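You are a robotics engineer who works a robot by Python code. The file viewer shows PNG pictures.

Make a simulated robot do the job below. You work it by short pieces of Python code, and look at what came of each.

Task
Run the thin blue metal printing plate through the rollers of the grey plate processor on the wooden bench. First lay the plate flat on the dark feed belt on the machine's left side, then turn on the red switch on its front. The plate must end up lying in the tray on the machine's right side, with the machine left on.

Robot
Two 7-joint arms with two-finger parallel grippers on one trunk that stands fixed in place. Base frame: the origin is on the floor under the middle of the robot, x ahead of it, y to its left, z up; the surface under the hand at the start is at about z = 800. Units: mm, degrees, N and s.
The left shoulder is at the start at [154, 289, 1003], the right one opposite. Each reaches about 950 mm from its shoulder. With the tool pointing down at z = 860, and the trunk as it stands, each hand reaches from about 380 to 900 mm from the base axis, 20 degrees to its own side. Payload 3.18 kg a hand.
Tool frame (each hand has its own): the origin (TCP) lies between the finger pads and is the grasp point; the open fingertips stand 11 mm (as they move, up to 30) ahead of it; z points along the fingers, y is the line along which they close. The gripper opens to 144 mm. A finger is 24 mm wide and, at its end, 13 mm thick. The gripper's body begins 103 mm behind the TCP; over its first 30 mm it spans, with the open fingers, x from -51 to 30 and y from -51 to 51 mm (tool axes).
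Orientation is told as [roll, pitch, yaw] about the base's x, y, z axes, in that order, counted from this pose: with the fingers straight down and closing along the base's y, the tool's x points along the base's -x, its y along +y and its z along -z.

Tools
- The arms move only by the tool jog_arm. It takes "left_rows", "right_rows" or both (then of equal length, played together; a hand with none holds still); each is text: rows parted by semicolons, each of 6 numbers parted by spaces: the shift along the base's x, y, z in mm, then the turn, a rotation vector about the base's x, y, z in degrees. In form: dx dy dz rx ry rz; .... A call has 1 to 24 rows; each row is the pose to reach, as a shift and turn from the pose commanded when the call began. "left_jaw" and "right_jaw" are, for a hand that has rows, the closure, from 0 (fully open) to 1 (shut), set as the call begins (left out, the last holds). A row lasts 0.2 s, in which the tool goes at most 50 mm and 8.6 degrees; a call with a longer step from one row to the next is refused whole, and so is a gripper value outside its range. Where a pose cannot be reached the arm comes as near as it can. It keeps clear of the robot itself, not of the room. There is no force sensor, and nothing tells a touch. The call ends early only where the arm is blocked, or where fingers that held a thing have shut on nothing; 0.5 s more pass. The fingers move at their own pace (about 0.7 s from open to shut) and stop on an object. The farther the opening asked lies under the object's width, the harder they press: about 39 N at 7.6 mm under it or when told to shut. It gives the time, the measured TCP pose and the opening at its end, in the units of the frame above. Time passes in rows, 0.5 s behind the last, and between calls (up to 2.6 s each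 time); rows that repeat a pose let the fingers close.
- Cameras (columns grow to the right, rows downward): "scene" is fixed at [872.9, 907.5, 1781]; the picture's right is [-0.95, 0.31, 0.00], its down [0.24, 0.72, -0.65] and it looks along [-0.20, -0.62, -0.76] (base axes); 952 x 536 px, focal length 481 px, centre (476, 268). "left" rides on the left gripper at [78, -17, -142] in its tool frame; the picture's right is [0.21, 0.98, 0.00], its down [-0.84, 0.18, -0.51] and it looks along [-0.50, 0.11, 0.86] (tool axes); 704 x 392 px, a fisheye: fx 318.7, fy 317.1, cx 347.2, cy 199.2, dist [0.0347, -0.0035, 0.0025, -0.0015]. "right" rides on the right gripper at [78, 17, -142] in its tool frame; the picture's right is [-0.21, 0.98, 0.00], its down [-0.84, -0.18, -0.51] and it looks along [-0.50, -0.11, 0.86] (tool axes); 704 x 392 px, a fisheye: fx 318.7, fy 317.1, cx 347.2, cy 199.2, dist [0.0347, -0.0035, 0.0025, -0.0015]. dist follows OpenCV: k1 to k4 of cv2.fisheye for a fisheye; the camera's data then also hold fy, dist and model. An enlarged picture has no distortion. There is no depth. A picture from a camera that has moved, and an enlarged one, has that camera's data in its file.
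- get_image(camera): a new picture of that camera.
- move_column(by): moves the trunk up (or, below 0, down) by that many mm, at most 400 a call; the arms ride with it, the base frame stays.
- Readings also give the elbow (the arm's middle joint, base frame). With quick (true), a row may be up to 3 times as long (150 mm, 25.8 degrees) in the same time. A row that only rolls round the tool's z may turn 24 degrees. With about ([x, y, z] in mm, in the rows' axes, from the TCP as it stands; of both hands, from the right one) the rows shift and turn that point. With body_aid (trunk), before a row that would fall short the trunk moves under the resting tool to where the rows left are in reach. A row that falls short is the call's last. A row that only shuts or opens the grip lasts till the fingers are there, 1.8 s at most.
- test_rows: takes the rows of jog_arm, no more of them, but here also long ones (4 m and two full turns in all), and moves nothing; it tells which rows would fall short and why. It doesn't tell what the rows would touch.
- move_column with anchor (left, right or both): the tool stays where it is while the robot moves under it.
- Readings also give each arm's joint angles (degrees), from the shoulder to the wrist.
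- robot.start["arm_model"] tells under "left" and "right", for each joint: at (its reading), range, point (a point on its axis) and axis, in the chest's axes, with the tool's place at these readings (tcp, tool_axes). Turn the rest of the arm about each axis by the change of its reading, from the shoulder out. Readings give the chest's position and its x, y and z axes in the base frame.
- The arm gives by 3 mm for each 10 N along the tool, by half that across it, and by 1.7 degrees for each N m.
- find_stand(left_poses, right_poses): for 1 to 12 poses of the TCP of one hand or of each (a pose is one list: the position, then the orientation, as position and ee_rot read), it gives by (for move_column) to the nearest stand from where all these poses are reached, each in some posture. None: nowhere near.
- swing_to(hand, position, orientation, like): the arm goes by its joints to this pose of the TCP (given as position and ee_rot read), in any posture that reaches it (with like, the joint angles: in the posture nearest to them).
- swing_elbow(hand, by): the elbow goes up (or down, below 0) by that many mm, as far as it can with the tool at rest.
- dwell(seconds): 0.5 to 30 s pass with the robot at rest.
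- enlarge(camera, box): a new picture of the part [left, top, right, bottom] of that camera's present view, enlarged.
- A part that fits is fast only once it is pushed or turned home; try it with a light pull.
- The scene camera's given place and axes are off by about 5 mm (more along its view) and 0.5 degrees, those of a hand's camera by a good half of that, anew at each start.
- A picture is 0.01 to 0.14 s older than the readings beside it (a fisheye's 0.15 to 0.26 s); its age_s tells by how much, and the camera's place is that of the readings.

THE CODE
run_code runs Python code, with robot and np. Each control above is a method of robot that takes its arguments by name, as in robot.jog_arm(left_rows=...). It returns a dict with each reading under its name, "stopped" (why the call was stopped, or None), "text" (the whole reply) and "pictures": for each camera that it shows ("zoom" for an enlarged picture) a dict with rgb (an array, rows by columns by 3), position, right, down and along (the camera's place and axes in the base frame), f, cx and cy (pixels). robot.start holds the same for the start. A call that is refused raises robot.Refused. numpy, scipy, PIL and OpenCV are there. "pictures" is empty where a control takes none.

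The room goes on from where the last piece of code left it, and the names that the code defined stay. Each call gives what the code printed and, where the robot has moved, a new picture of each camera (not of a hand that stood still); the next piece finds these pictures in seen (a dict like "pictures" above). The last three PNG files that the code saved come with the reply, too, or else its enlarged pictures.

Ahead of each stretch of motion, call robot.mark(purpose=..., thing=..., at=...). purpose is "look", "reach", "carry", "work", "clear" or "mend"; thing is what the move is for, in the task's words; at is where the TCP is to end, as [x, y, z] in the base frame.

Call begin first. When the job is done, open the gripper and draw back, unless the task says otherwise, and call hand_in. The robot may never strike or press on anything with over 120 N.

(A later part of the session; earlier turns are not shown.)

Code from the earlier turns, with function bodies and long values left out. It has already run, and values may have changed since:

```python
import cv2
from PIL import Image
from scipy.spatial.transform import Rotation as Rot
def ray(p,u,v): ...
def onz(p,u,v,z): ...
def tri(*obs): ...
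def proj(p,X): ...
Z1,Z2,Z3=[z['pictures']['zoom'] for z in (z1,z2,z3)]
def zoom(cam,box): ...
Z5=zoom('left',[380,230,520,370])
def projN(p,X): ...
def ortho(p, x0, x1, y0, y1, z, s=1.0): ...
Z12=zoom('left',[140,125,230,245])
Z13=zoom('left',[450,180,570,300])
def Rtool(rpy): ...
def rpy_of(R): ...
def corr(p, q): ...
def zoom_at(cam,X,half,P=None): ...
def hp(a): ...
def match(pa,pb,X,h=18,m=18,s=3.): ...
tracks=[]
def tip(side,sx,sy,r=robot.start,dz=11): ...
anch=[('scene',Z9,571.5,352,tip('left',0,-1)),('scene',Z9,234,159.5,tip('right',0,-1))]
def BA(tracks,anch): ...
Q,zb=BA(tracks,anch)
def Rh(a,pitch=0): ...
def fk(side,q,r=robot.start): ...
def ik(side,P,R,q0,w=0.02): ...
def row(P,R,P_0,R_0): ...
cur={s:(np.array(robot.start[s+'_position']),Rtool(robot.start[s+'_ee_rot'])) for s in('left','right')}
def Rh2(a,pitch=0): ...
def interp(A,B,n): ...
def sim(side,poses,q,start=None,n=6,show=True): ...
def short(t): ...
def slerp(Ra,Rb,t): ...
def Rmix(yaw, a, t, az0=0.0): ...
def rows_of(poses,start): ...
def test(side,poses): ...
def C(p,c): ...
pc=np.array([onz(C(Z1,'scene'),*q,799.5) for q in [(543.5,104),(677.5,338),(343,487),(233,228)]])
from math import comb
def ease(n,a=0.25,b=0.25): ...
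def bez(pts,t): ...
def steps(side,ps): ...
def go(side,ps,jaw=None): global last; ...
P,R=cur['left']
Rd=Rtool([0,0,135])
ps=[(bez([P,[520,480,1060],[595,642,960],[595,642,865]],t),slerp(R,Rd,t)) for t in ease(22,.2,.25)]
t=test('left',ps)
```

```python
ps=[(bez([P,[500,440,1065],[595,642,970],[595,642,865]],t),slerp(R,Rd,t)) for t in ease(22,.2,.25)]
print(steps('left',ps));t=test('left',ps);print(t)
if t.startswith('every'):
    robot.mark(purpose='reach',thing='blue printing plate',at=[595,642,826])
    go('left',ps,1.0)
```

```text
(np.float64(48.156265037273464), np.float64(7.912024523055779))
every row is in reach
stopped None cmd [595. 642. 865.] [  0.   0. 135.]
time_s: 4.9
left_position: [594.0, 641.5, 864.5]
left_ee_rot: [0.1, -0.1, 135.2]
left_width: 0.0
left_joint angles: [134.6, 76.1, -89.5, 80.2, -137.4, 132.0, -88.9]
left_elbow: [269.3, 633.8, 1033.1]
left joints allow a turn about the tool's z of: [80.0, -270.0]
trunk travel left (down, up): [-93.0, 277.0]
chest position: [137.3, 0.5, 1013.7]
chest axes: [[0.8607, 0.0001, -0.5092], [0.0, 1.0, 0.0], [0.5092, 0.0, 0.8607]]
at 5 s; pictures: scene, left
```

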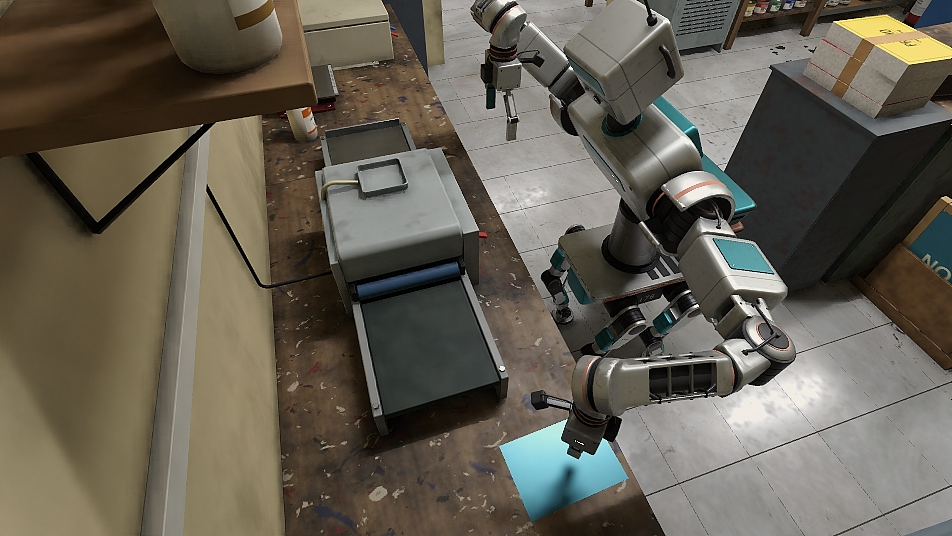

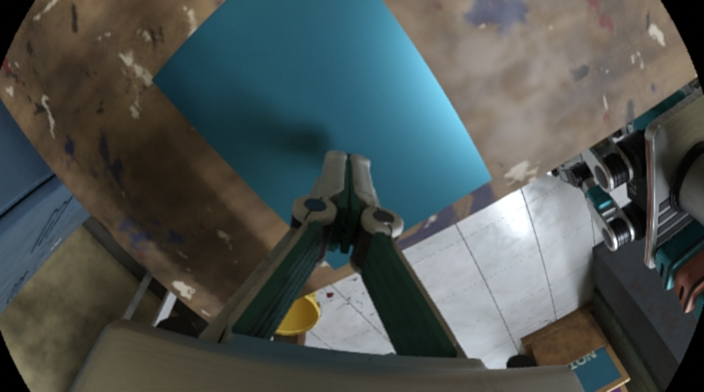

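```python
P1=dict(seen);r1=last
tr2=[]
for X in [(545,376,799),(620,515,799),(580,777,799),(505,545,799),(770,735,799),(735,745,799),(765,690,799),(545,733,799),(630,790,799),(745,820,799),(590,437,799),(503,615,799)]:
    zs=zoom_at('scene',X,14,P1);zc=zoom_at('left',X,30,P1)
    if zs is None: zs=Z1
    if zc is None: zc=P1['left']
    mx,Y=match(zs,zc,X);print(X,round(mx,2),(Y-X).round(1))
    if mx>.75: tr2.append(dict(obs=[('scene',zs,*proj(zs,X)),('left',zc,*proj(zc,Y))],bench=True))
Za=zoom('left',[300,120,400,220]);Zb=zoom('scene',[540,420,620,480])
Zc=zoom('left',[125,50,185,110]);Zd=zoom('left',[460,150,520,210])
Image.fromarray(Za['rgb']).save('a.png');Image.fromarray(Zb['rgb']).save('b2.png');Image.fromarray(np.hstack([Zc['rgb'],Zd['rgb']])).save('c.png')
Q,zb=BA(tracks+tr2,anch)
for dz in (26,28,30):
    print(dz,proj(C(Za,'left'),tip('left',-1,0,r1,dz)).round(1),proj(C(Zb,'scene'),tip('left',1,0,r1,dz)).round(1),proj(C(Zb,'scene'),tip('left',-1,0,r1,dz)).round(1))
```

```text
(545, 376, 799) 0.98 [  9.3 -12.    0. ]
(620, 515, 799) 0.25 [14.3  5.3  0. ]
(580, 777, 799) 0.75 [ 7.  -4.7  0. ]
(505, 545, 799) 0.31 [ 2.  -7.3  0. ]
(770, 735, 799) 0.19 [-12.  -3.   0.]
(735, 745, 799) 0.51 [ 9.  -4.7  0. ]
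(765, 690, 799) 0.2 [ 1.7 15.3  0. ]
(545, 733, 799) 0.2 [ 12.3 -14.3   0. ]
(630, 790, 799) 0.21 [ 6.3 -7.7  0. ]
(745, 820, 799) 1.0 [18. 18.  0.]
(590, 437, 799) 0.24 [  9.7 -10.7   0. ]
(503, 615, 799) 0.21 [14.3  4.3  0. ]
cost 89.15647144699989 zb 802.9034682888131 1.5911569492740023
[[-5.12 -0.1  -1.38  0.25 -0.18  0.03]
 [ 0.38 -2.28  5.23 -0.58  0.57  0.32]
 [ 4.19  2.17 -1.5  -0.25  0.09  0.13]]
bolt [681.4 463.3 903.8]
railtop [674.1 482.3 898.9]
ptop [632.  161.5 998.3]
ptop2 [669.6 161.9 999.8]
pbot [632.4 163.9 804.5]
c1 [516.1 564.5 805.7]
c2 [507.1 714.2 807. ]
26 [346.3 246.7] [476.2 297.9] [371.4 248. ]
28 [345.8 236.9] [474.7 301.1] [370.2 251.3]
30 [345.4 227.3] [473.3 304.4] [368.9 254.6]
at 5 s; pictures: a.png, b2.png, c.png
```

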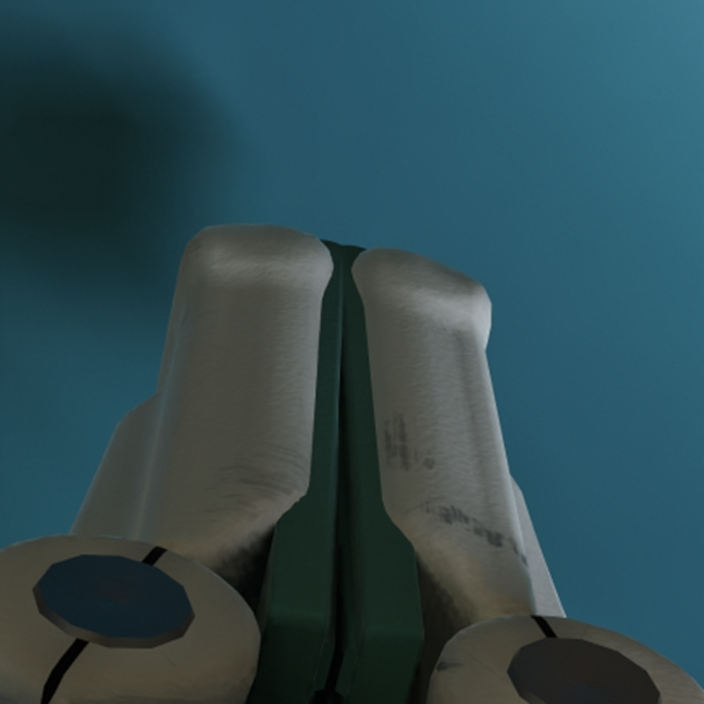

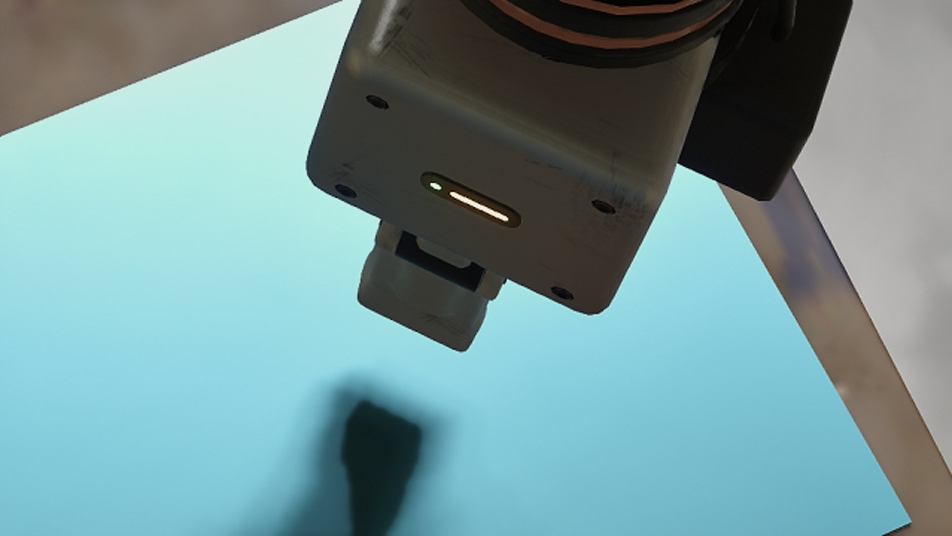

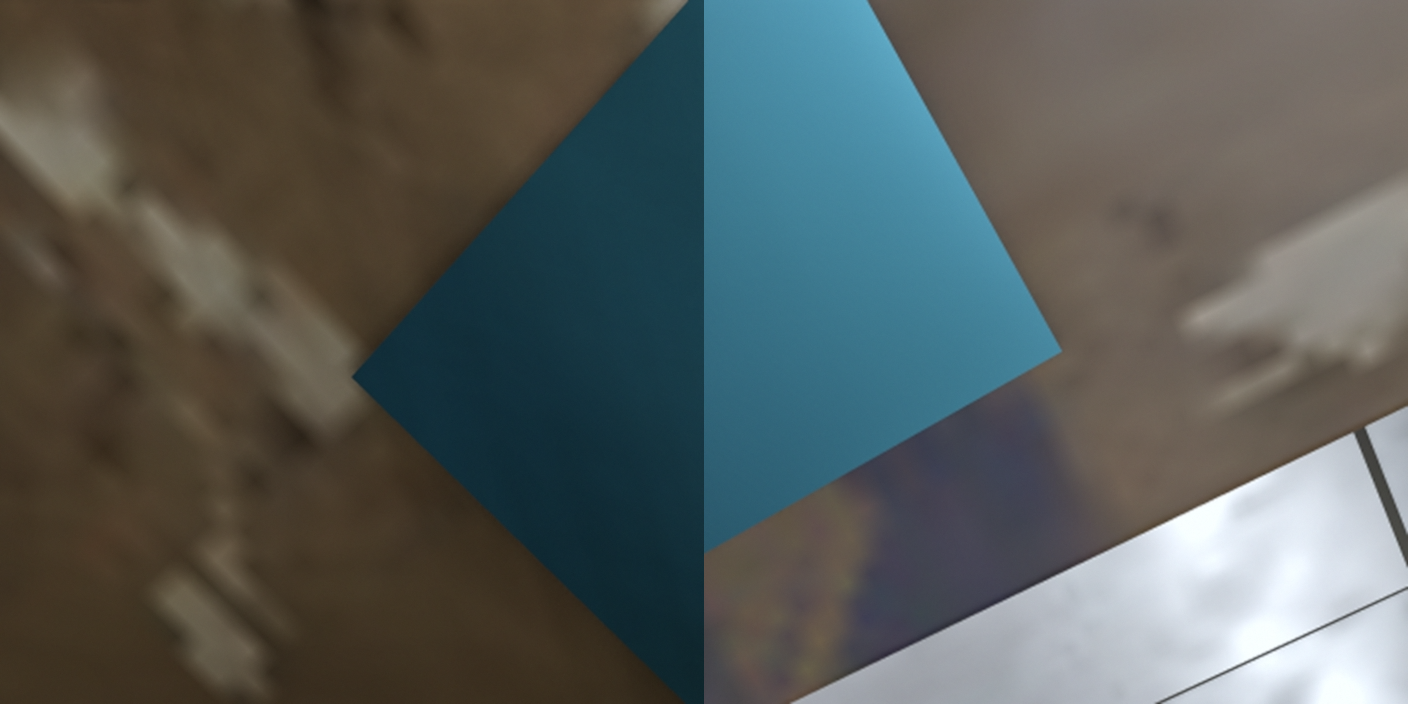

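```python
tr2=tr2[:1]
for t in tracks:
    if t.get('name')=='c1': t['obs'].append(('left',Zd,1061.5-704,351))
tr2.append(dict(obs=[('scene',Z1,343,487),('left',Zc,352,377)],bench=False,name='c3'))
Q,zb=BA(tracks+tr2,anch)
for z in (797,799,801,803):
    print(z,np.linalg.norm(onz(C(Zd,'left'),357.5,351,z)-onz(C(Zc,'left'),352,377,z)),np.linalg.norm(onz(Zd,357.5,351,z)-onz(Zc,352,377,z)),np.hypot(210,150))
for dz in (26,28,30):
    print(dz,proj(C(Za,'left'),tip('left',-1,0,r1,dz)).round(1))
for sy,Z in((-1,Z12),(1,Z13)):
    print([proj(C(Z,'left'),tip('left',sx,sy)).round(1) for sx in(-1,1)])
```

```text
cost 6.13647753205136 zb 798.148025636821 1.6903230161849911
[[-2.48 -0.39  0.91  0.28 -0.34  0.14]
 [ 1.91  0.22  3.31  0.08 -0.07  0.03]
 [-0.24  1.44  0.15 -0.17 -0.11  0.08]]
bolt [680.2 459.5 898.7]
railtop [672.9 478.5 893.6]
ptop [631.7 159.3 997.2]
ptop2 [669.2 159.6 998.7]
pbot [632.  158.9 800.2]
c1 [514.4 560.6 799.5]
c2 [505.2 710.6 799. ]
c3 [714.8 723.8 801.1]
797 262.6214265961816 266.2252840823302 258.0697580112788
799 260.07246632235695 263.67523346851476 258.0697580112788
801 257.52350604853234 261.12518285469923 258.0697580112788
803 254.97454577470776 258.575132240884 258.0697580112788
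26 [352.9 244.5]
28 [352.8 235.1]
30 [352.6 225.9]
[array([553.2, 112.8]), array([555.9, 328.8])]
[array([115.2,  94. ]), array([ 41.3, 246.7])]
at 5 s; pictures: none, as the robot has not moved
```

```python
P,R=cur['left']
ps=[(P+(np.array([597,643,826.])-P)*t,R) for t in ease(6,.2,.6)]
go('left',ps);r2=last
Za2=zoom('left',[300,120,400,220]);Zb2=zoom('scene',[540,420,620,480])
```

```text
stopped None cmd [597. 643. 826.] [  0.   0. 135.]
time_s: 6.5
left_position: [596.0, 642.5, 827.4]
left_ee_rot: [0.0, -0.1, 135.2]
left_width: 0.0
left_joint angles: [128.7, 77.1, -88.2, 81.4, -133.3, 124.5, -84.0]
left_elbow: [265.4, 634.8, 1017.5]
left joints allow a turn about the tool's z of: [90.0, -270.0]
trunk travel left (down, up): [-93.0, 277.0]
chest position: [137.1, 0.4, 1013.8]
chest axes: [[0.861, 0.0, -0.5087], [0.0, 1.0, 0.0001], [0.5087, -0.0001, 0.861]]
at 7 s; pictures: scene, left, 175_zoom.png, 176_zoom.png
```

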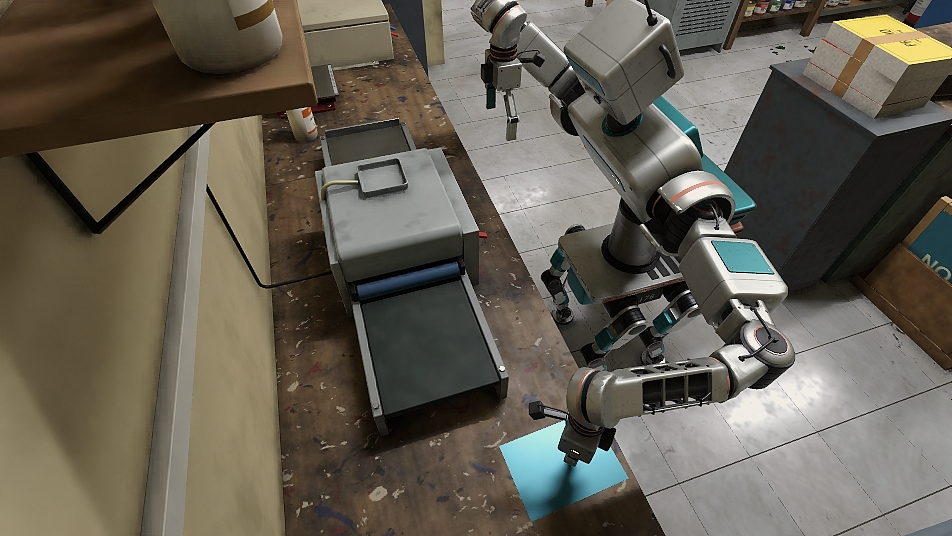

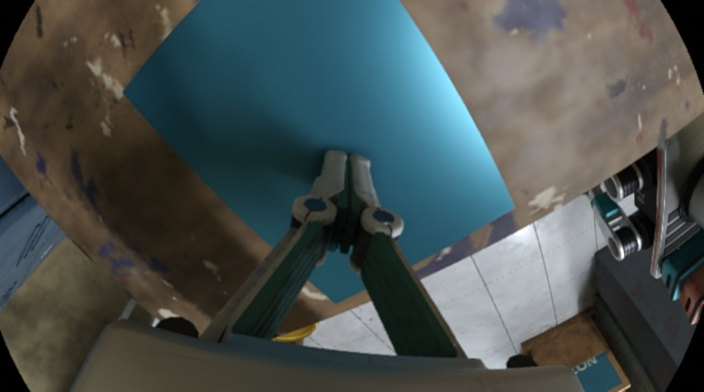

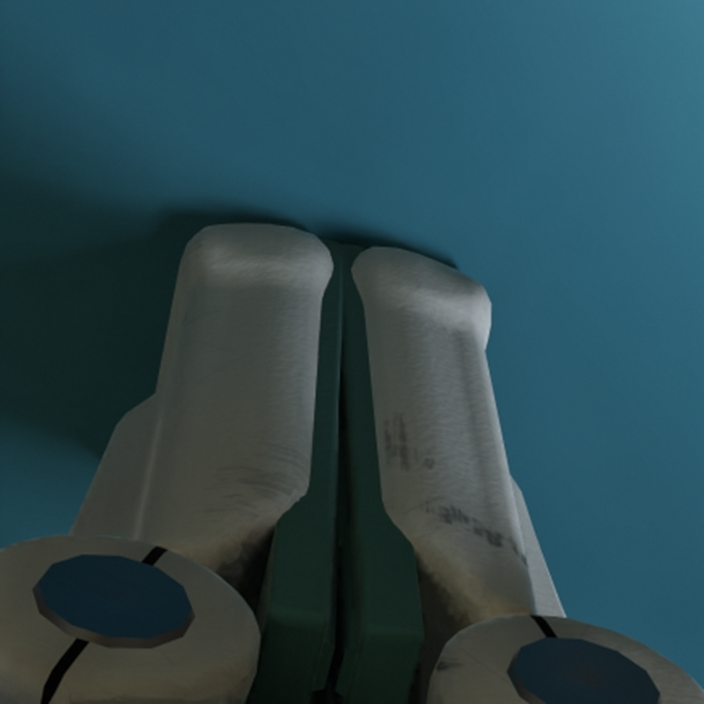

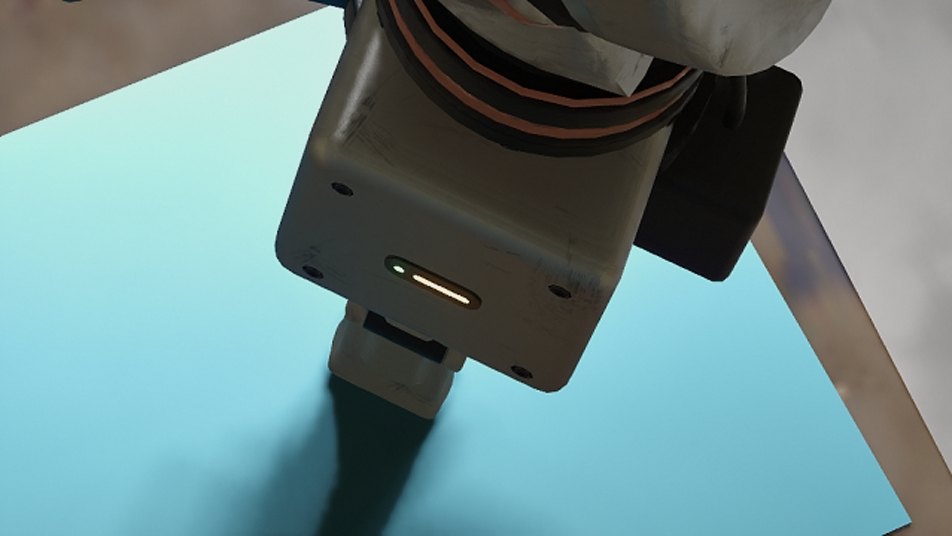

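```python
P,R=cur['left']
robot.mark(purpose='work',thing='blue printing plate',at=[520,643,825])
ps=[(np.array([597-77*t,643,825.]),R) for t in ease(10,.3,.3)]
go('left',ps);r3=last
```

```text
stopped None cmd [520. 643. 825.] [  0.   0. 135.]
time_s: 9.1
left_position: [520.0, 642.4, 828.1]
left_ee_rot: [-0.3, 0.0, 135.0]
left_width: 0.0
left_joint angles: [128.2, 89.4, -86.0, 96.5, -133.6, 126.6, -82.6]
left_elbow: [186.9, 652.6, 1009.8]
left joints allow a turn about the tool's z of: [90.0, -250.0]
trunk travel left (down, up): [-93.0, 277.0]
chest position: [137.0, 0.2, 1013.8]
chest axes: [[0.8609, 0.0002, -0.5088], [0.0, 1.0, 0.0003], [0.5088, -0.0002, 0.8609]]
at 9 s; pictures: scene, left
```

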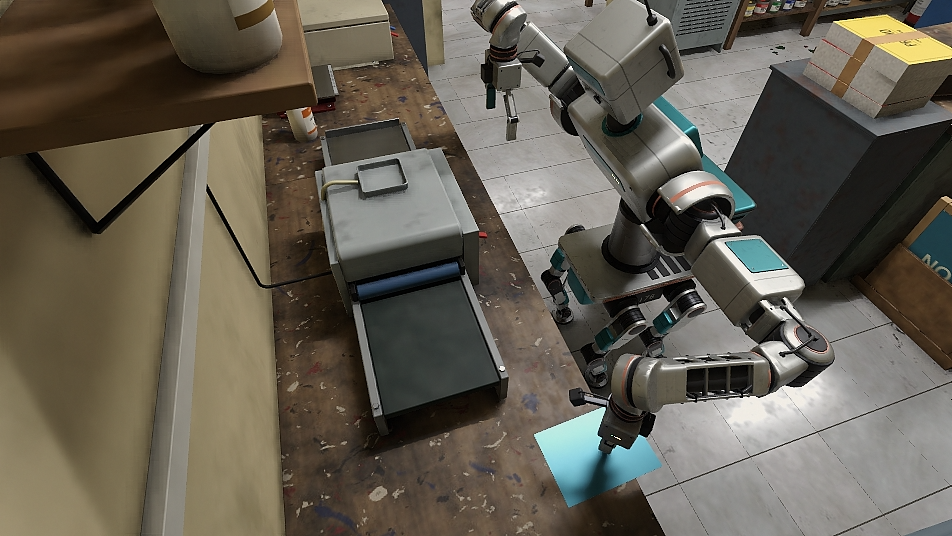

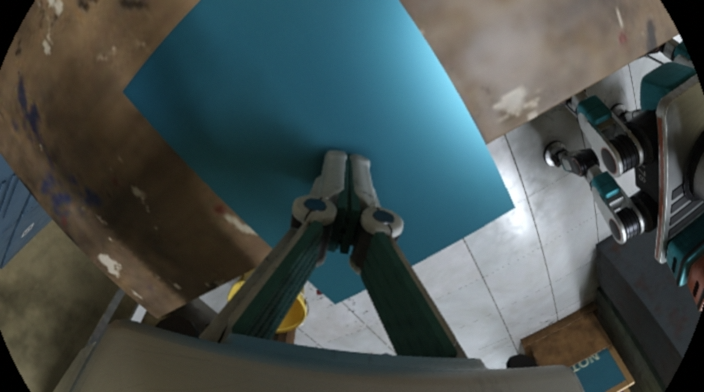

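```python
Ze=zoom('scene',[510,390,700,520]);P3=dict(seen)
Zf=zoom('scene',[470,350,530,410]);Zg=zoom('scene',[350,385,410,445])
print([onz(C(P3['scene'],'scene'),*q,800).round(1) for q in [(662,466),(569.5,507),(534,434)]])
print([onz(C(P3['left'],'left'),*q,800).round(1) for q in [(514,207),(335,304),(124,92),(487,143),(600,79)]])
```

```text
[array([430.9, 710.3, 800. ]), array([637.2, 722.3, 800. ]), array([647.3, 572.1, 800. ])]
[array([436.4, 560.8, 800. ]), array([426.9, 711.7, 800. ]), array([638.3, 723.8, 800. ]), array([489.9, 561.9, 800. ]), array([490. , 473.6, 800. ])]
at 9 s; pictures: 180_zoom.png, 181_zoom.png, 182_zoom.png
```

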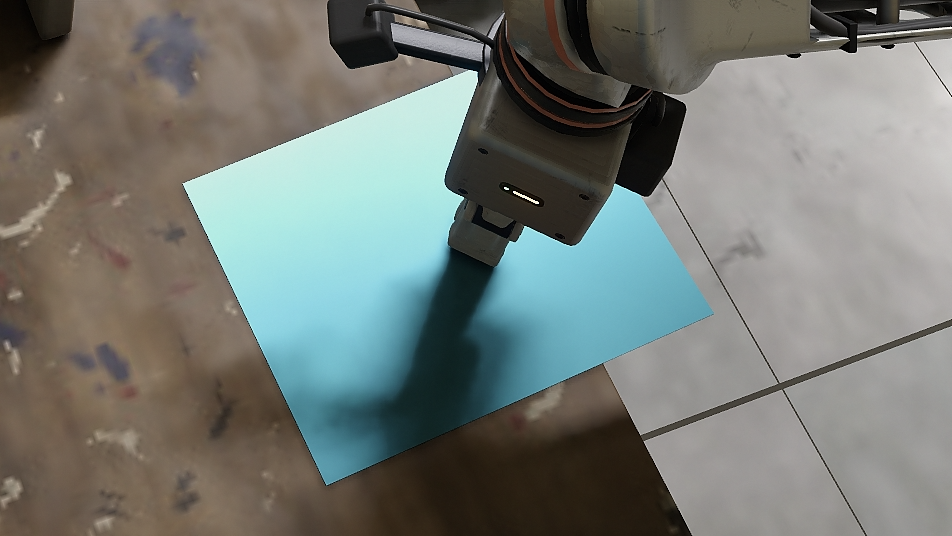

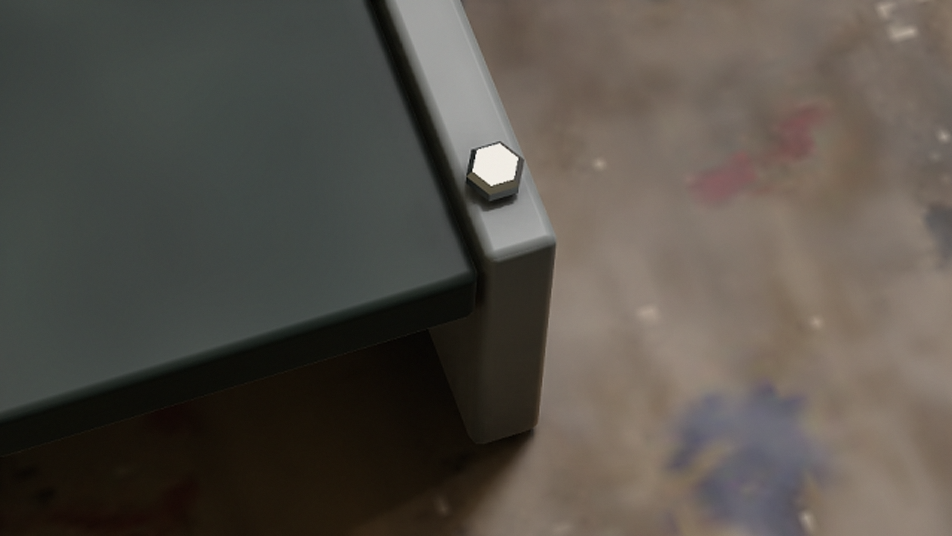

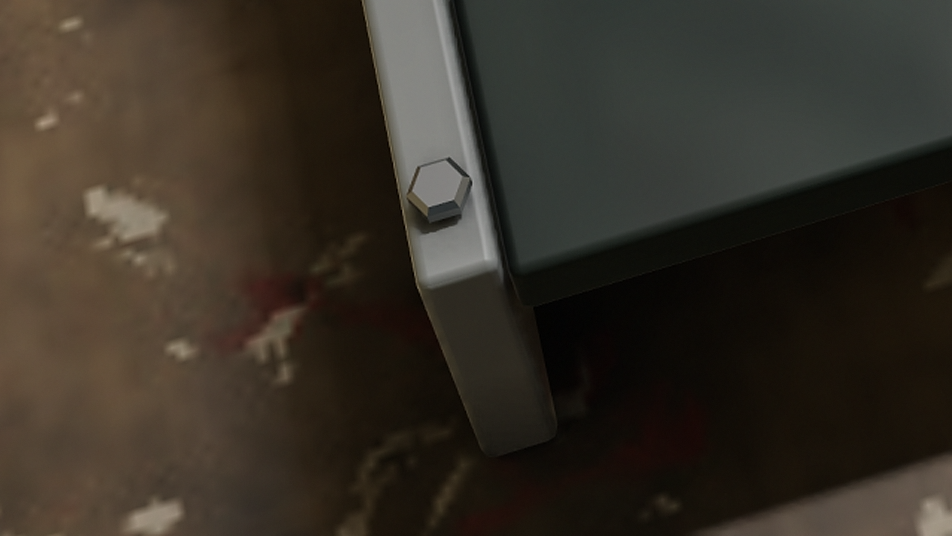

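```python
for z in (880,884,888): print(z,[onz(C(Z5,'left'),*q,z).round(1) for q in [(411,346),(268,575)]],onz(C(Zf,'scene'),473,276,z).round(1),onz(C(Zg,'scene'),517,274,z).round(1))
def hand_pts(w):
    pts=[]
    for sy in(-1,1):
        for sx in(-12,12):
            for y,z in((0,30),(13,30),(0,0),(13,0),(0,-30),(24,-38)): pts.append([sx,sy*(w/2+y),z])
        for x in(-51,30):
            for z in(-103,-160): pts.append([x,51*sy,z])
    for dx in(-22,22):
        for dy in(-22,22):
            for dz in(-35,10): pts.append([84+dx,-17+dy,-142+dz])
    for an in np.arange(8)*np.pi/4:
        for z in(-200,-290): pts.append([55*np.cos(an),55*np.sin(an),z])
    return np.array(pts,float)
BOX={'bench':([490,-1500,700],[1100,876,799.5]),'mach':([631,-180,800],[970,160,1010]),'feed':([672,160,800],[950,480,899])}
def clear(side,ps,w,extra={}):
    out={};H=hand_pts(w);a=[cur[side]]+ps;dense=[x for A,B in zip(a,a[1:]) for x in interp(A,B,3)][2:]
    for k,(lo,hi) in {**BOX,**extra}.items():
        out[k]=min(round(float(np.linalg.norm(np.maximum(0,np.maximum(lo-(H@R.T+P),(H@R.T+P)-hi)),axis=1).min()),1) for P,R in dense)
    return out
th=42;a=-th+3.5;Rg=Rh2(a);G=np.array([475.2,684.5,799.7])-28.5*Rg[:,2];print('G',G)
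up=[(np.array([520,643,825+25*t]),Rd) for t in ease(3,.3,.3)]
Pre=G+[-68,8,0]
ps=[(bez([[520,643,850],[470,665,875],[385,705,875],Pre+[-12,0,35],Pre],t),Rmix(135,a,min(1,t/0.97),-10)) for t in ease(20,.2,.25)]
print(test('left',up+ps))
sv=cur['left'];cur['left']=up[-1];print(steps('left',ps),clear('left',ps,40,{'plate':([428,560,798],[650,725,801])}));cur['left']=sv
b=-th;Rb=Rh2(b);Pl=np.array([751,494,885])-28.5*Rb[:,2]
print(test('left',up[-1:]+ps[1::2]+[(G,Rg),(G+[10,-10,110],Rg),([600,610,915],Rb),(Pl+[0,0,25],Rb),(Pl,Rb),(Pl+[0,50,0],Rb),(Pl+[70,50,0],Rb),(Pl+[70,0,0],Rb)]))
```

```text
880 [array([705. , 485.7, 880. ]), array([881.5, 487.4, 880. ])] [690.6 474.7 880. ] [929.7 475.2 880. ]
884 [array([700.7, 482.2, 884. ]), array([875.4, 483.8, 884. ])] [691.4 476.6 884. ] [929.4 477.1 884. ]
888 [array([696.5, 478.7, 888. ]), array([869.3, 480.3, 888. ])] [692.2 478.5 888. ] [929.2 479.  888. ]
G [452.89566753 702.24166714 799.7       ]
every row is in reach
(np.float64(17.035445136263956), np.float64(10.011041270704183)) {'bench': 21.0, 'mach': 408.7, 'feed': 146.8, 'plate': 12.1}
every row is in reach
at 9 s; pictures: scene
```

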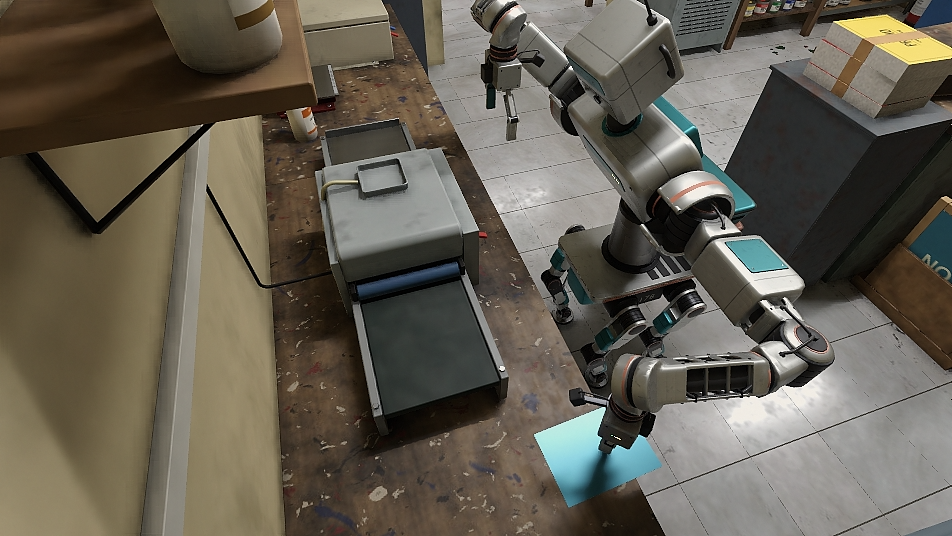

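```python
ps=[(bez([[520,643,850],[470,665,875],[385,705,875],Pre+[-12,0,35],Pre],t),Rmix(135,a,t,-10)) for t in ease(23,.18,.22)]
sv=cur['left'];cur['left']=up[-1];st=steps('left',ps);print(st,clear('left',ps,40,{'plate':([428,560,798],[650,725,801])}));cur['left']=sv
t=test('left',up[-1:]+ps);print(t)
if st[1]<8.6 and t.startswith('every'):
    robot.mark(purpose='clear',thing='blue printing plate',at=[520,643,850])
    go('left',up)
    robot.mark(purpose='reach',thing='blue printing plate',at=[float(v) for v in G.round(1)])
    go('left',ps,0.72);r4=last
```

```text
(np.float64(14.327364689161726), np.float64(8.192423050378366)) {'bench': 20.9, 'mach': 408.2, 'feed': 146.1, 'plate': 12.5}
every row is in reach
stopped None cmd [520. 643. 850.] [  0.   0. 135.]
time_s: 10.2
left_position: [518.2, 643.0, 850.6]
left_ee_rot: [-0.2, 0.0, 135.0]
left_width: 0.0
left_joint angles: [129.7, 88.6, -83.7, 95.6, -137.4, 133.0, -86.8]
left_elbow: [192.8, 651.8, 1013.9]
left joints allow a turn about the tool's z of: [80.0, -260.0]
trunk travel left (down, up): [-93.0, 277.0]
chest position: [137.1, 0.5, 1013.8]
chest axes: [[0.8608, 0.0, -0.5089], [0.0, 1.0, 0.0], [0.5089, 0.0, 0.8608]]
stopped None cmd [384.9 710.2 799.7] [  90.     0.  -128.5]
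time_s: 15.1
left_position: [383.7, 709.9, 800.3]
left_ee_rot: [90.0, 0.0, -128.6]
left_width: 40.0
left_joint angles: [153.6, 126.3, -124.6, 68.7, -49.4, 107.3, -46.9]
left_elbow: [0.5, 596.9, 880.6]
left joints allow a turn about the tool's z of: [130.0, -270.0]
trunk travel left (down, up): [-93.0, 277.0]
chest position: [136.2, 0.4, 1013.7]
chest axes: [[0.8626, 0.0, -0.5059], [0.0, 1.0, 0.0], [0.5059, 0.0, 0.8626]]
at 15 s; pictures: scene, left
```

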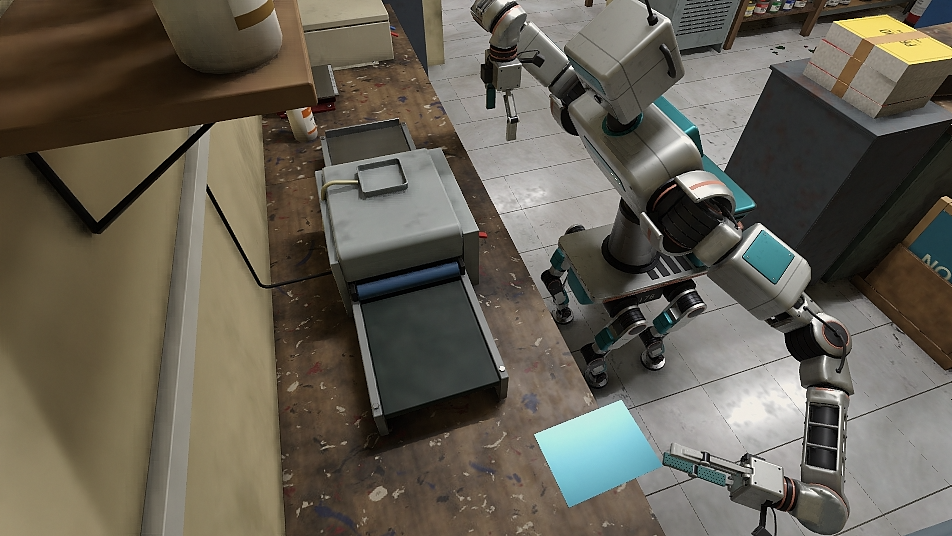

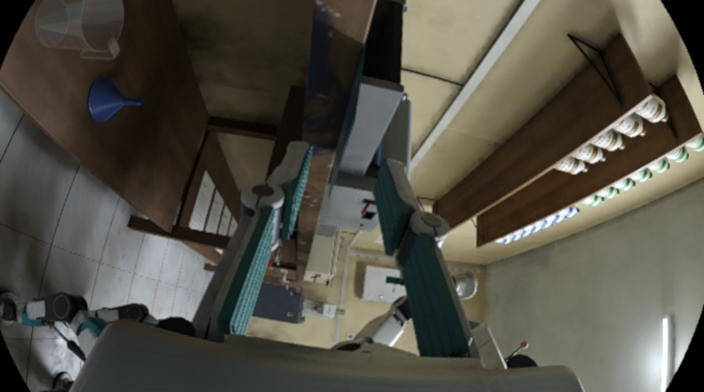

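```python
Zh=zoom('left',[270,20,430,230]);Zi=zoom('left',[340,180,400,240]);Zj=zoom('scene',[520,390,760,520])
def mk(p,c,pts):
    im=p['rgb'].copy()
    for X in pts:
        u,v=proj(C(p,c),X);cv2.drawMarker(im,(int(round(u)),int(round(v))),(255,255,0),cv2.MARKER_CROSS,10,1)
    return Image.fromarray(im)
pcs=[[428.5,710.7,800],[437.7,561,800],[638.2,723.5,800],[647.3,573.8,800]]
mk(Zh,'left',pcs[:2]+[[490,714,799],[490,564,799]]).save('a.png');Image.fromarray(Zi['rgb']).save('b2.png');mk(Zj,'scene',pcs+[tip('left',sx,-1,r4,29) for sx in(-1,1)]).save('c.png')
```

```text
at 15 s; pictures: a.png, b2.png, c.png
```

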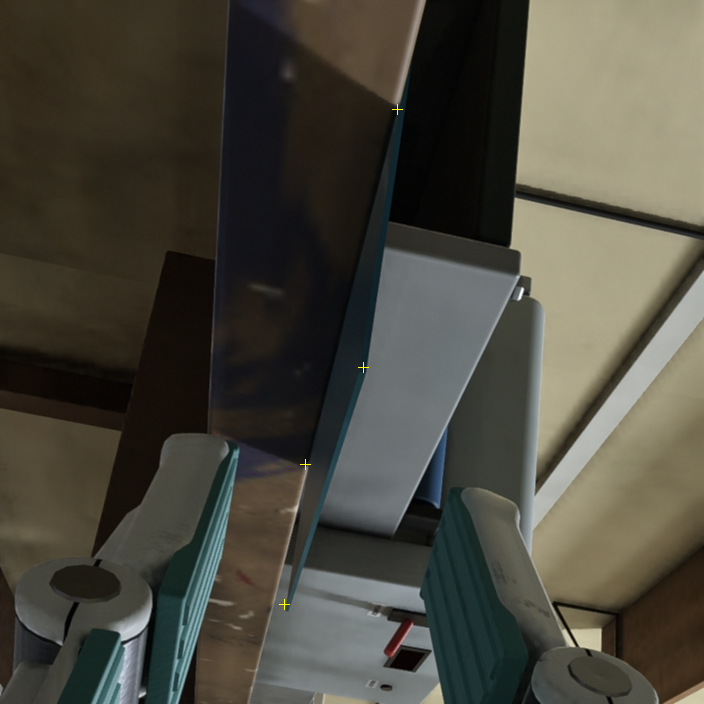

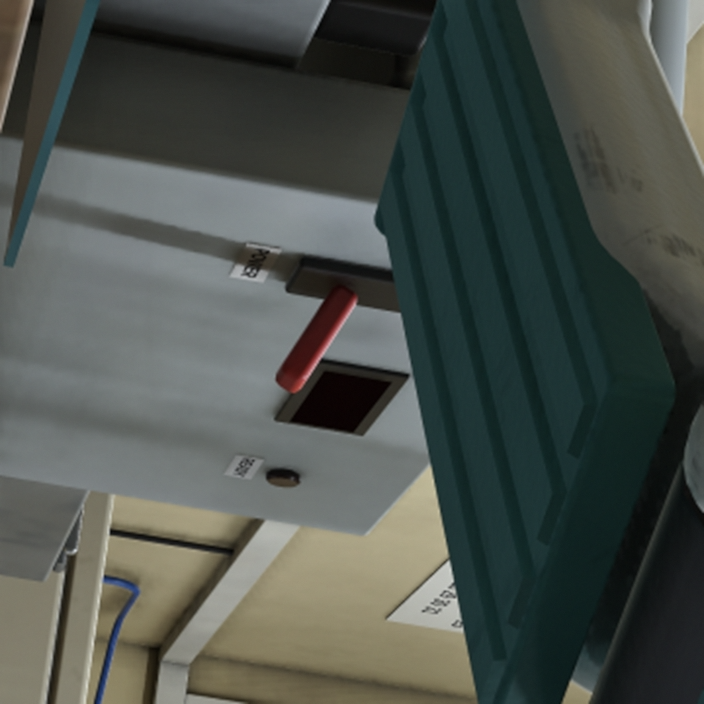

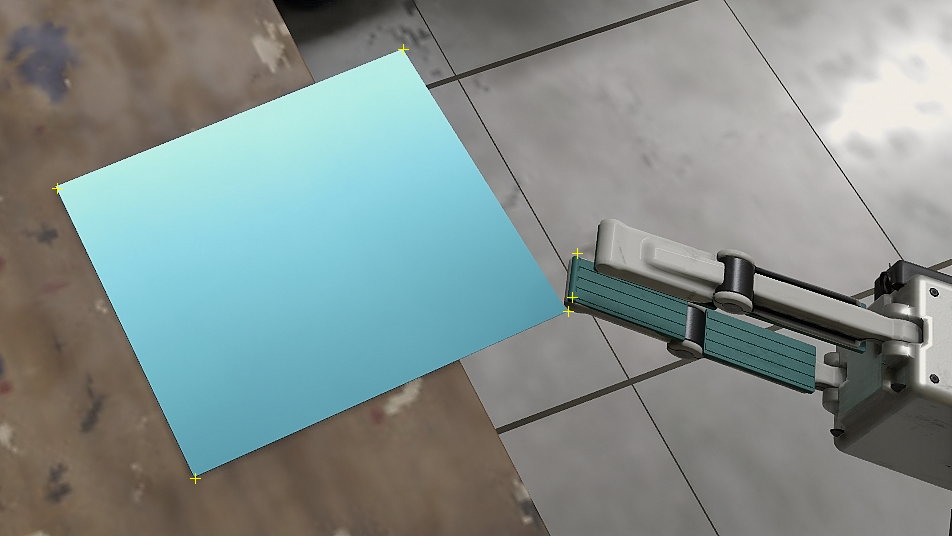

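```python
P,R=cur['left'];G2=G+[-0.5,0,0.3]
ps=[(P+(G2-P)*t,R) for t in ease(7,.3,.5)]
t=test('left',ps+[(G+[10,-10,110],Rg),([600,610,915],Rb),(Pl+[0,0,25],Rb),(Pl,Rb)]);print(t)
if t.startswith('every'):
    go('left',ps)
    if not last['stopped']: go('left',[cur['left']],1.0)
r5=last
Zk=zoom('scene',[520,390,760,520]);Zl=zoom('left',[270,20,430,230])
```

```text
every row is in reach
stopped None cmd [452.4 702.2 800. ] [  90.     0.  -128.5]
time_s: 17.0
left_position: [452.6, 701.5, 799.9]
left_ee_rot: [89.8, -0.1, -128.5]
left_width: 40.0
left_joint angles: [151.5, 117.2, -132.6, 68.8, -34.6, 97.1, -47.8]
left_elbow: [39.9, 623.4, 911.2]
left joints allow a turn about the tool's z of: [130.0, -250.0]
trunk travel left (down, up): [-93.0, 277.0]
chest position: [137.6, -0.3, 1013.3]
chest axes: [[0.861, 0.0, -0.5086], [0.0, 1.0, 0.0], [0.5086, 0.0, 0.861]]
stopped None cmd [452.4 702.2 800. ] [  90.     0.  -128.5]
time_s: 17.8
left_position: [452.4, 701.6, 800.3]
left_ee_rot: [89.9, -0.1, -128.5]
left_width: 1.4
left_joint angles: [151.5, 117.2, -132.6, 68.8, -34.6, 97.1, -47.9]
left_elbow: [39.9, 623.4, 911.2]
left joints allow a turn about the tool's z of: [130.0, -250.0]
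trunk travel left (down, up): [-93.0, 277.0]
chest position: [137.3, -0.3, 1013.4]
chest axes: [[0.8613, 0.0, -0.5081], [0.0, 1.0, 0.0], [0.5081, 0.0, 0.8613]]
at 18 s; pictures: scene, left, 196_zoom.png, 197_zoom.png
```

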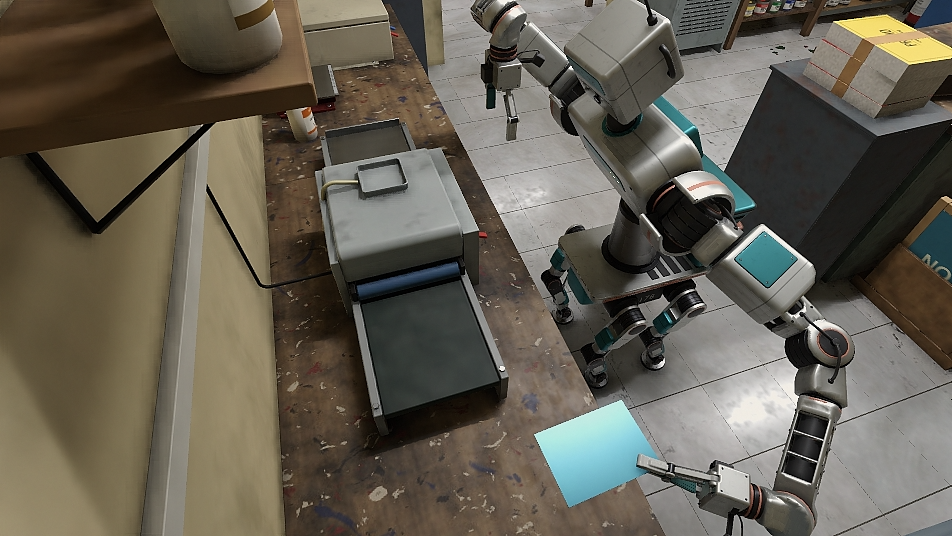

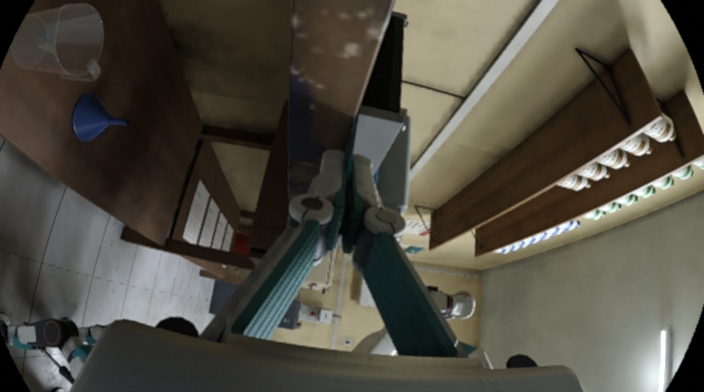

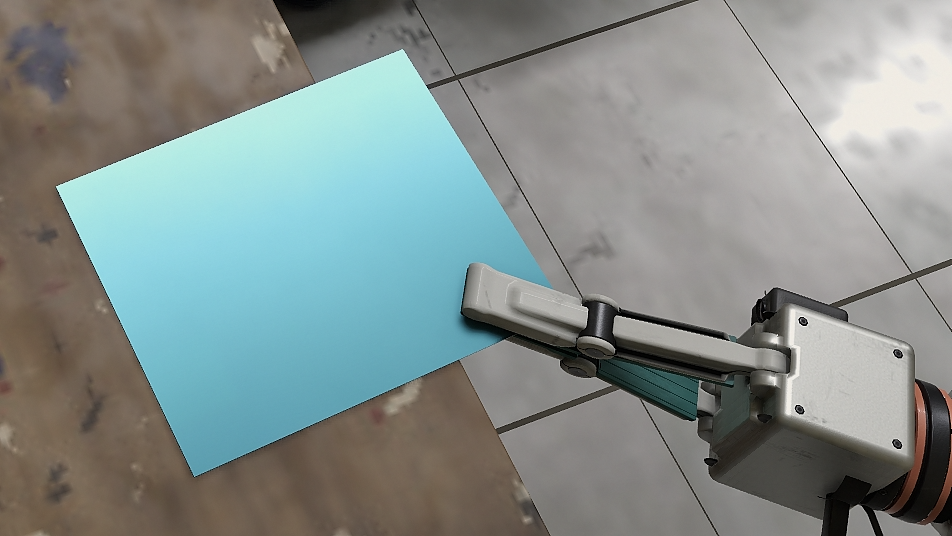

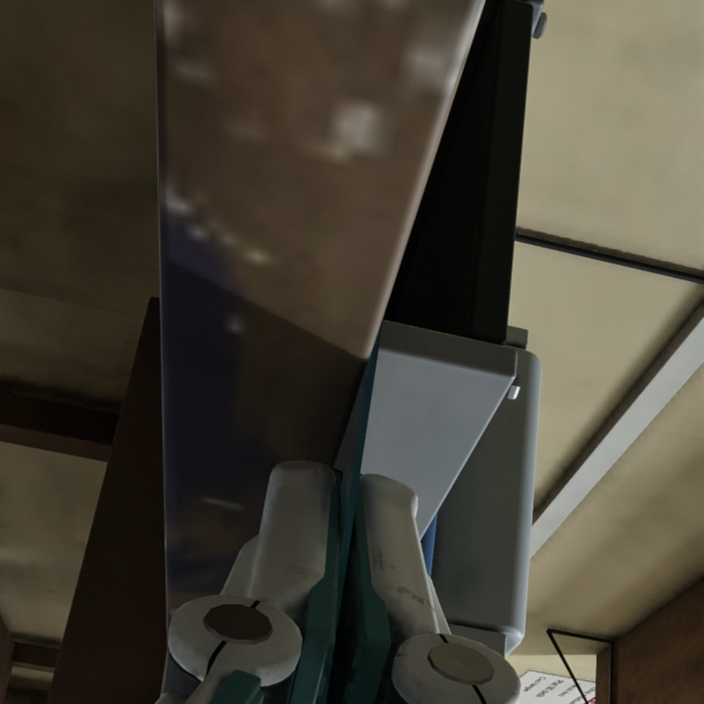

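```python
def ony(p,u,v,y):
    o,d=ray(p,u,v); return o+d*(y-o[1])/d[1]
print('belt top',[ony(C(Zl,'left'),*q,478.5).round(1) for q in[(505,340),(532,12),(517,349)]])
pw=np.array([[428.5,710.7,800.3],[437.7,561,800.3],[647.3,573.8,800.3],[638.2,723.5,800.3]])
pt=(pw-np.array(r5['left_position']))@Rg
T=np.array([810.5-105,523,888.7])-Rb@pt[0];print('place TCP',T,(pt@Rb.T+T).round(1))
H=T+[0,6,22];P,R=cur['left']
ps=[(bez([P,P+[-3,0,85],[470,690,945],[640,600,925],H],t),slerp(R,Rb,min(1,max(0,t*1.3-.2)))) for t in ease(18,.3,.35)]
gr=np.array([pt[0]+(pt[1]-pt[0])*i+(pt[3]-pt[0])*j for i in np.linspace(0,1,8) for j in np.linspace(0,1,10)])
lo,hi=BOX['feed'];print('plate to feed',[int(np.linalg.norm(np.maximum(0,np.maximum(lo-(gr@R_.T+P_),(gr@R_.T+P_)-hi)),axis=1).min()) for P_,R_ in ps])
st=steps('left',ps);print(st,clear('left',ps,1.4))
t=test('left',ps+[(T,Rb)]);print(t)
if t.startswith('every') and st[0]<50:
    robot.mark(purpose='carry',thing='blue printing plate',at=[float(v) for v in T.round(1)])
    go('left',ps);r6=last
    Zm=zoom('scene',[340,290,560,460]);Zn=zoom('left',[280,10,440,250])
```

```text
belt top [array([690.4, 478.5, 886.7]), array([920.7, 478.5, 886.2]), array([686.7, 478.5, 893. ])]
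place TCP [728.79987997 512.45791324 888.7       ] [[705.5 523.  888.7]
 [705.5 373.  888.7]
 [915.5 373.  888.7]
 [915.6 523.  888.7]]
plate to feed [97, 97, 97, 95, 91, 83, 72, 59, 45, 31, 23, 23, 20, 17, 15, 13, 12, 11]
(np.float64(43.13795631842495), np.float64(0.37448559670782106)) {'bench': 6.7, 'mach': 329.5, 'feed': 9.5}
every row is in reach
stopped None cmd [728.8 518.5 910.7] [  90.    0. -132.]
time_s: 21.9
left_position: [728.4, 518.1, 911.2]
left_ee_rot: [90.1, 0.2, -132.0]
left_width: 1.4
left_joint angles: [139.8, 83.9, -126.1, 84.0, 7.0, 53.4, -38.2]
left_elbow: [220.6, 649.6, 1006.1]
left joints allow a turn about the tool's z of: [140.0, -210.0]
trunk travel left (down, up): [-93.0, 277.0]
chest position: [137.2, 0.1, 1012.4]
chest axes: [[0.8596, 0.0, -0.5109], [0.0001, 1.0, 0.0], [0.5109, -0.0001, 0.8596]]
at 22 s; pictures: scene, left, 201_zoom.png, 202_zoom.png
```

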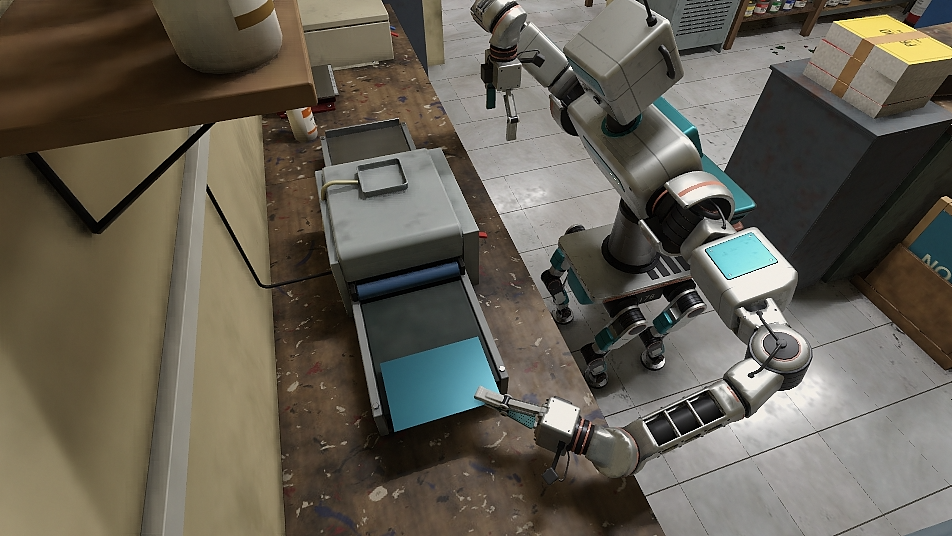

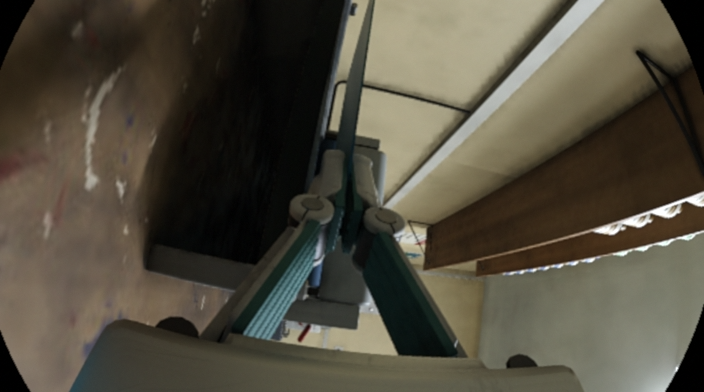

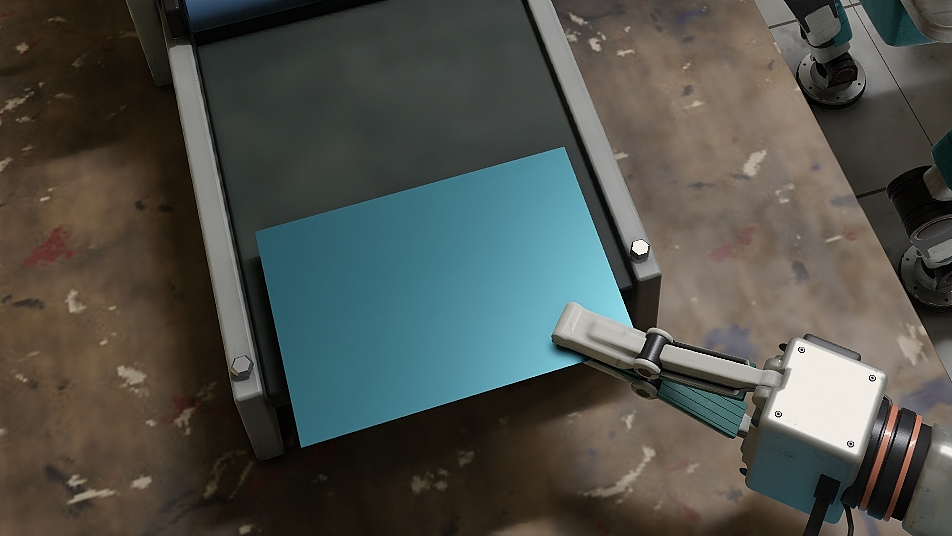

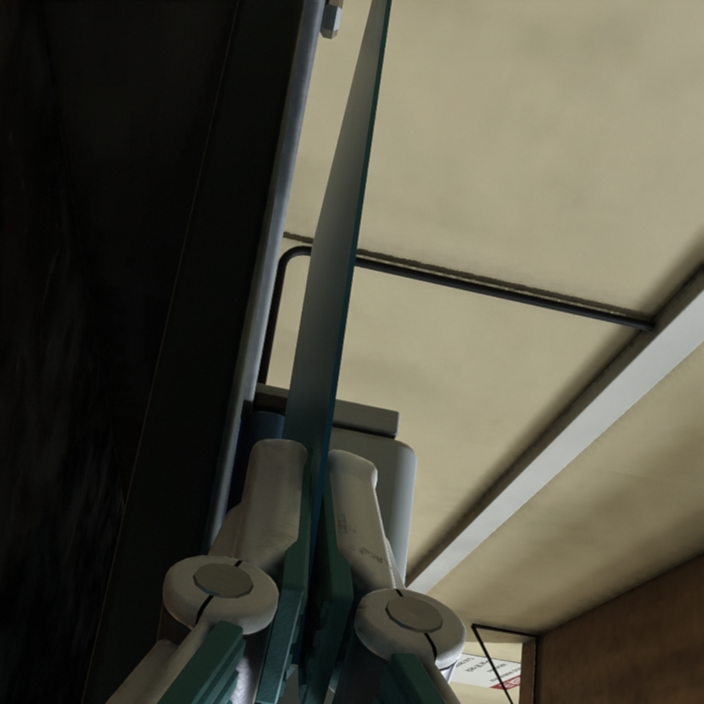

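```python
R6=Rtool(r6['left_ee_rot']);pred=pt@R6.T+r6['left_position'];print(pred.round(1))
for z in(908,911): print(z,[onz(C(Zm,'scene'),*q,z).round(1) for q in[(564,147),(256,232),(301,447)]])
print('rails inner',[onz(C(Zm,'scene'),*q,893.5).round(1) for q in[(639,279),(262,394),(190,43),(531,3)]])
print('plate edge',[ony(C(Zn,'left'),*q,528.6).round(1) for q in[(389,3),(354,250),(330,440)]])
print('belt top',[ony(C(Zn,'left'),*q,478.5).round(1) for q in[(305,3),(262,235),(208,540)]])
print('belt bottom',[ony(C(Zn,'left'),*q,478.5).round(1) for q in[(237,3),(122,520)]])
print('finger top corners',[onz(C(Zm,'scene'),*q,924).round(1) for q in[(569,301),(552,336)]], [tip('left',s,0,r6,29).round(1) for s in(-1,1)])
Zo=zoom('left',[275,300,335,360])
im=np.array(mk(Zn,'left',list(pred)));Image.fromarray((255*(im/255.)**.5).astype(np.uint8)).save('a.png');Image.fromarray(Zo['rgb']).save('c.png')
```

```text
[[705.1 528.6 911.1]
 [705.1 378.7 910.9]
 [915.1 378.6 911.7]
 [915.2 528.6 911.9]]
908 [array([705.5, 376.3, 908. ]), array([915.5, 375.8, 908. ]), array([916.4, 525.1, 908. ])]
911 [array([706.1, 378.2, 911. ]), array([915.3, 377.6, 911. ]), array([916.3, 526.4, 911. ])]
rails inner [array([687.6, 477.4, 893.5]), array([933.1, 478.8, 893.5]), array([933.4, 198.8, 893.5]), array([687.1, 240.8, 893.5])]
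plate edge [array([857.4, 528.6, 909. ]), array([789. , 528.6, 909.4]), array([746. , 528.6, 910.2])]
belt top [array([914.6, 478.5, 888.6]), array([828.2, 478.5, 889. ]), array([739.2, 478.5, 890.1])]
belt bottom [array([907.9, 478.5, 868.7]), array([740.3, 478.5, 869.3])]
finger top corners [array([740.1, 492.8, 924. ]), array([757.1, 511.6, 924. ])] [array([758. , 507.6, 911.3]), array([741.9, 489.8, 911.2])]
at 22 s; pictures: a.png, c.png
```

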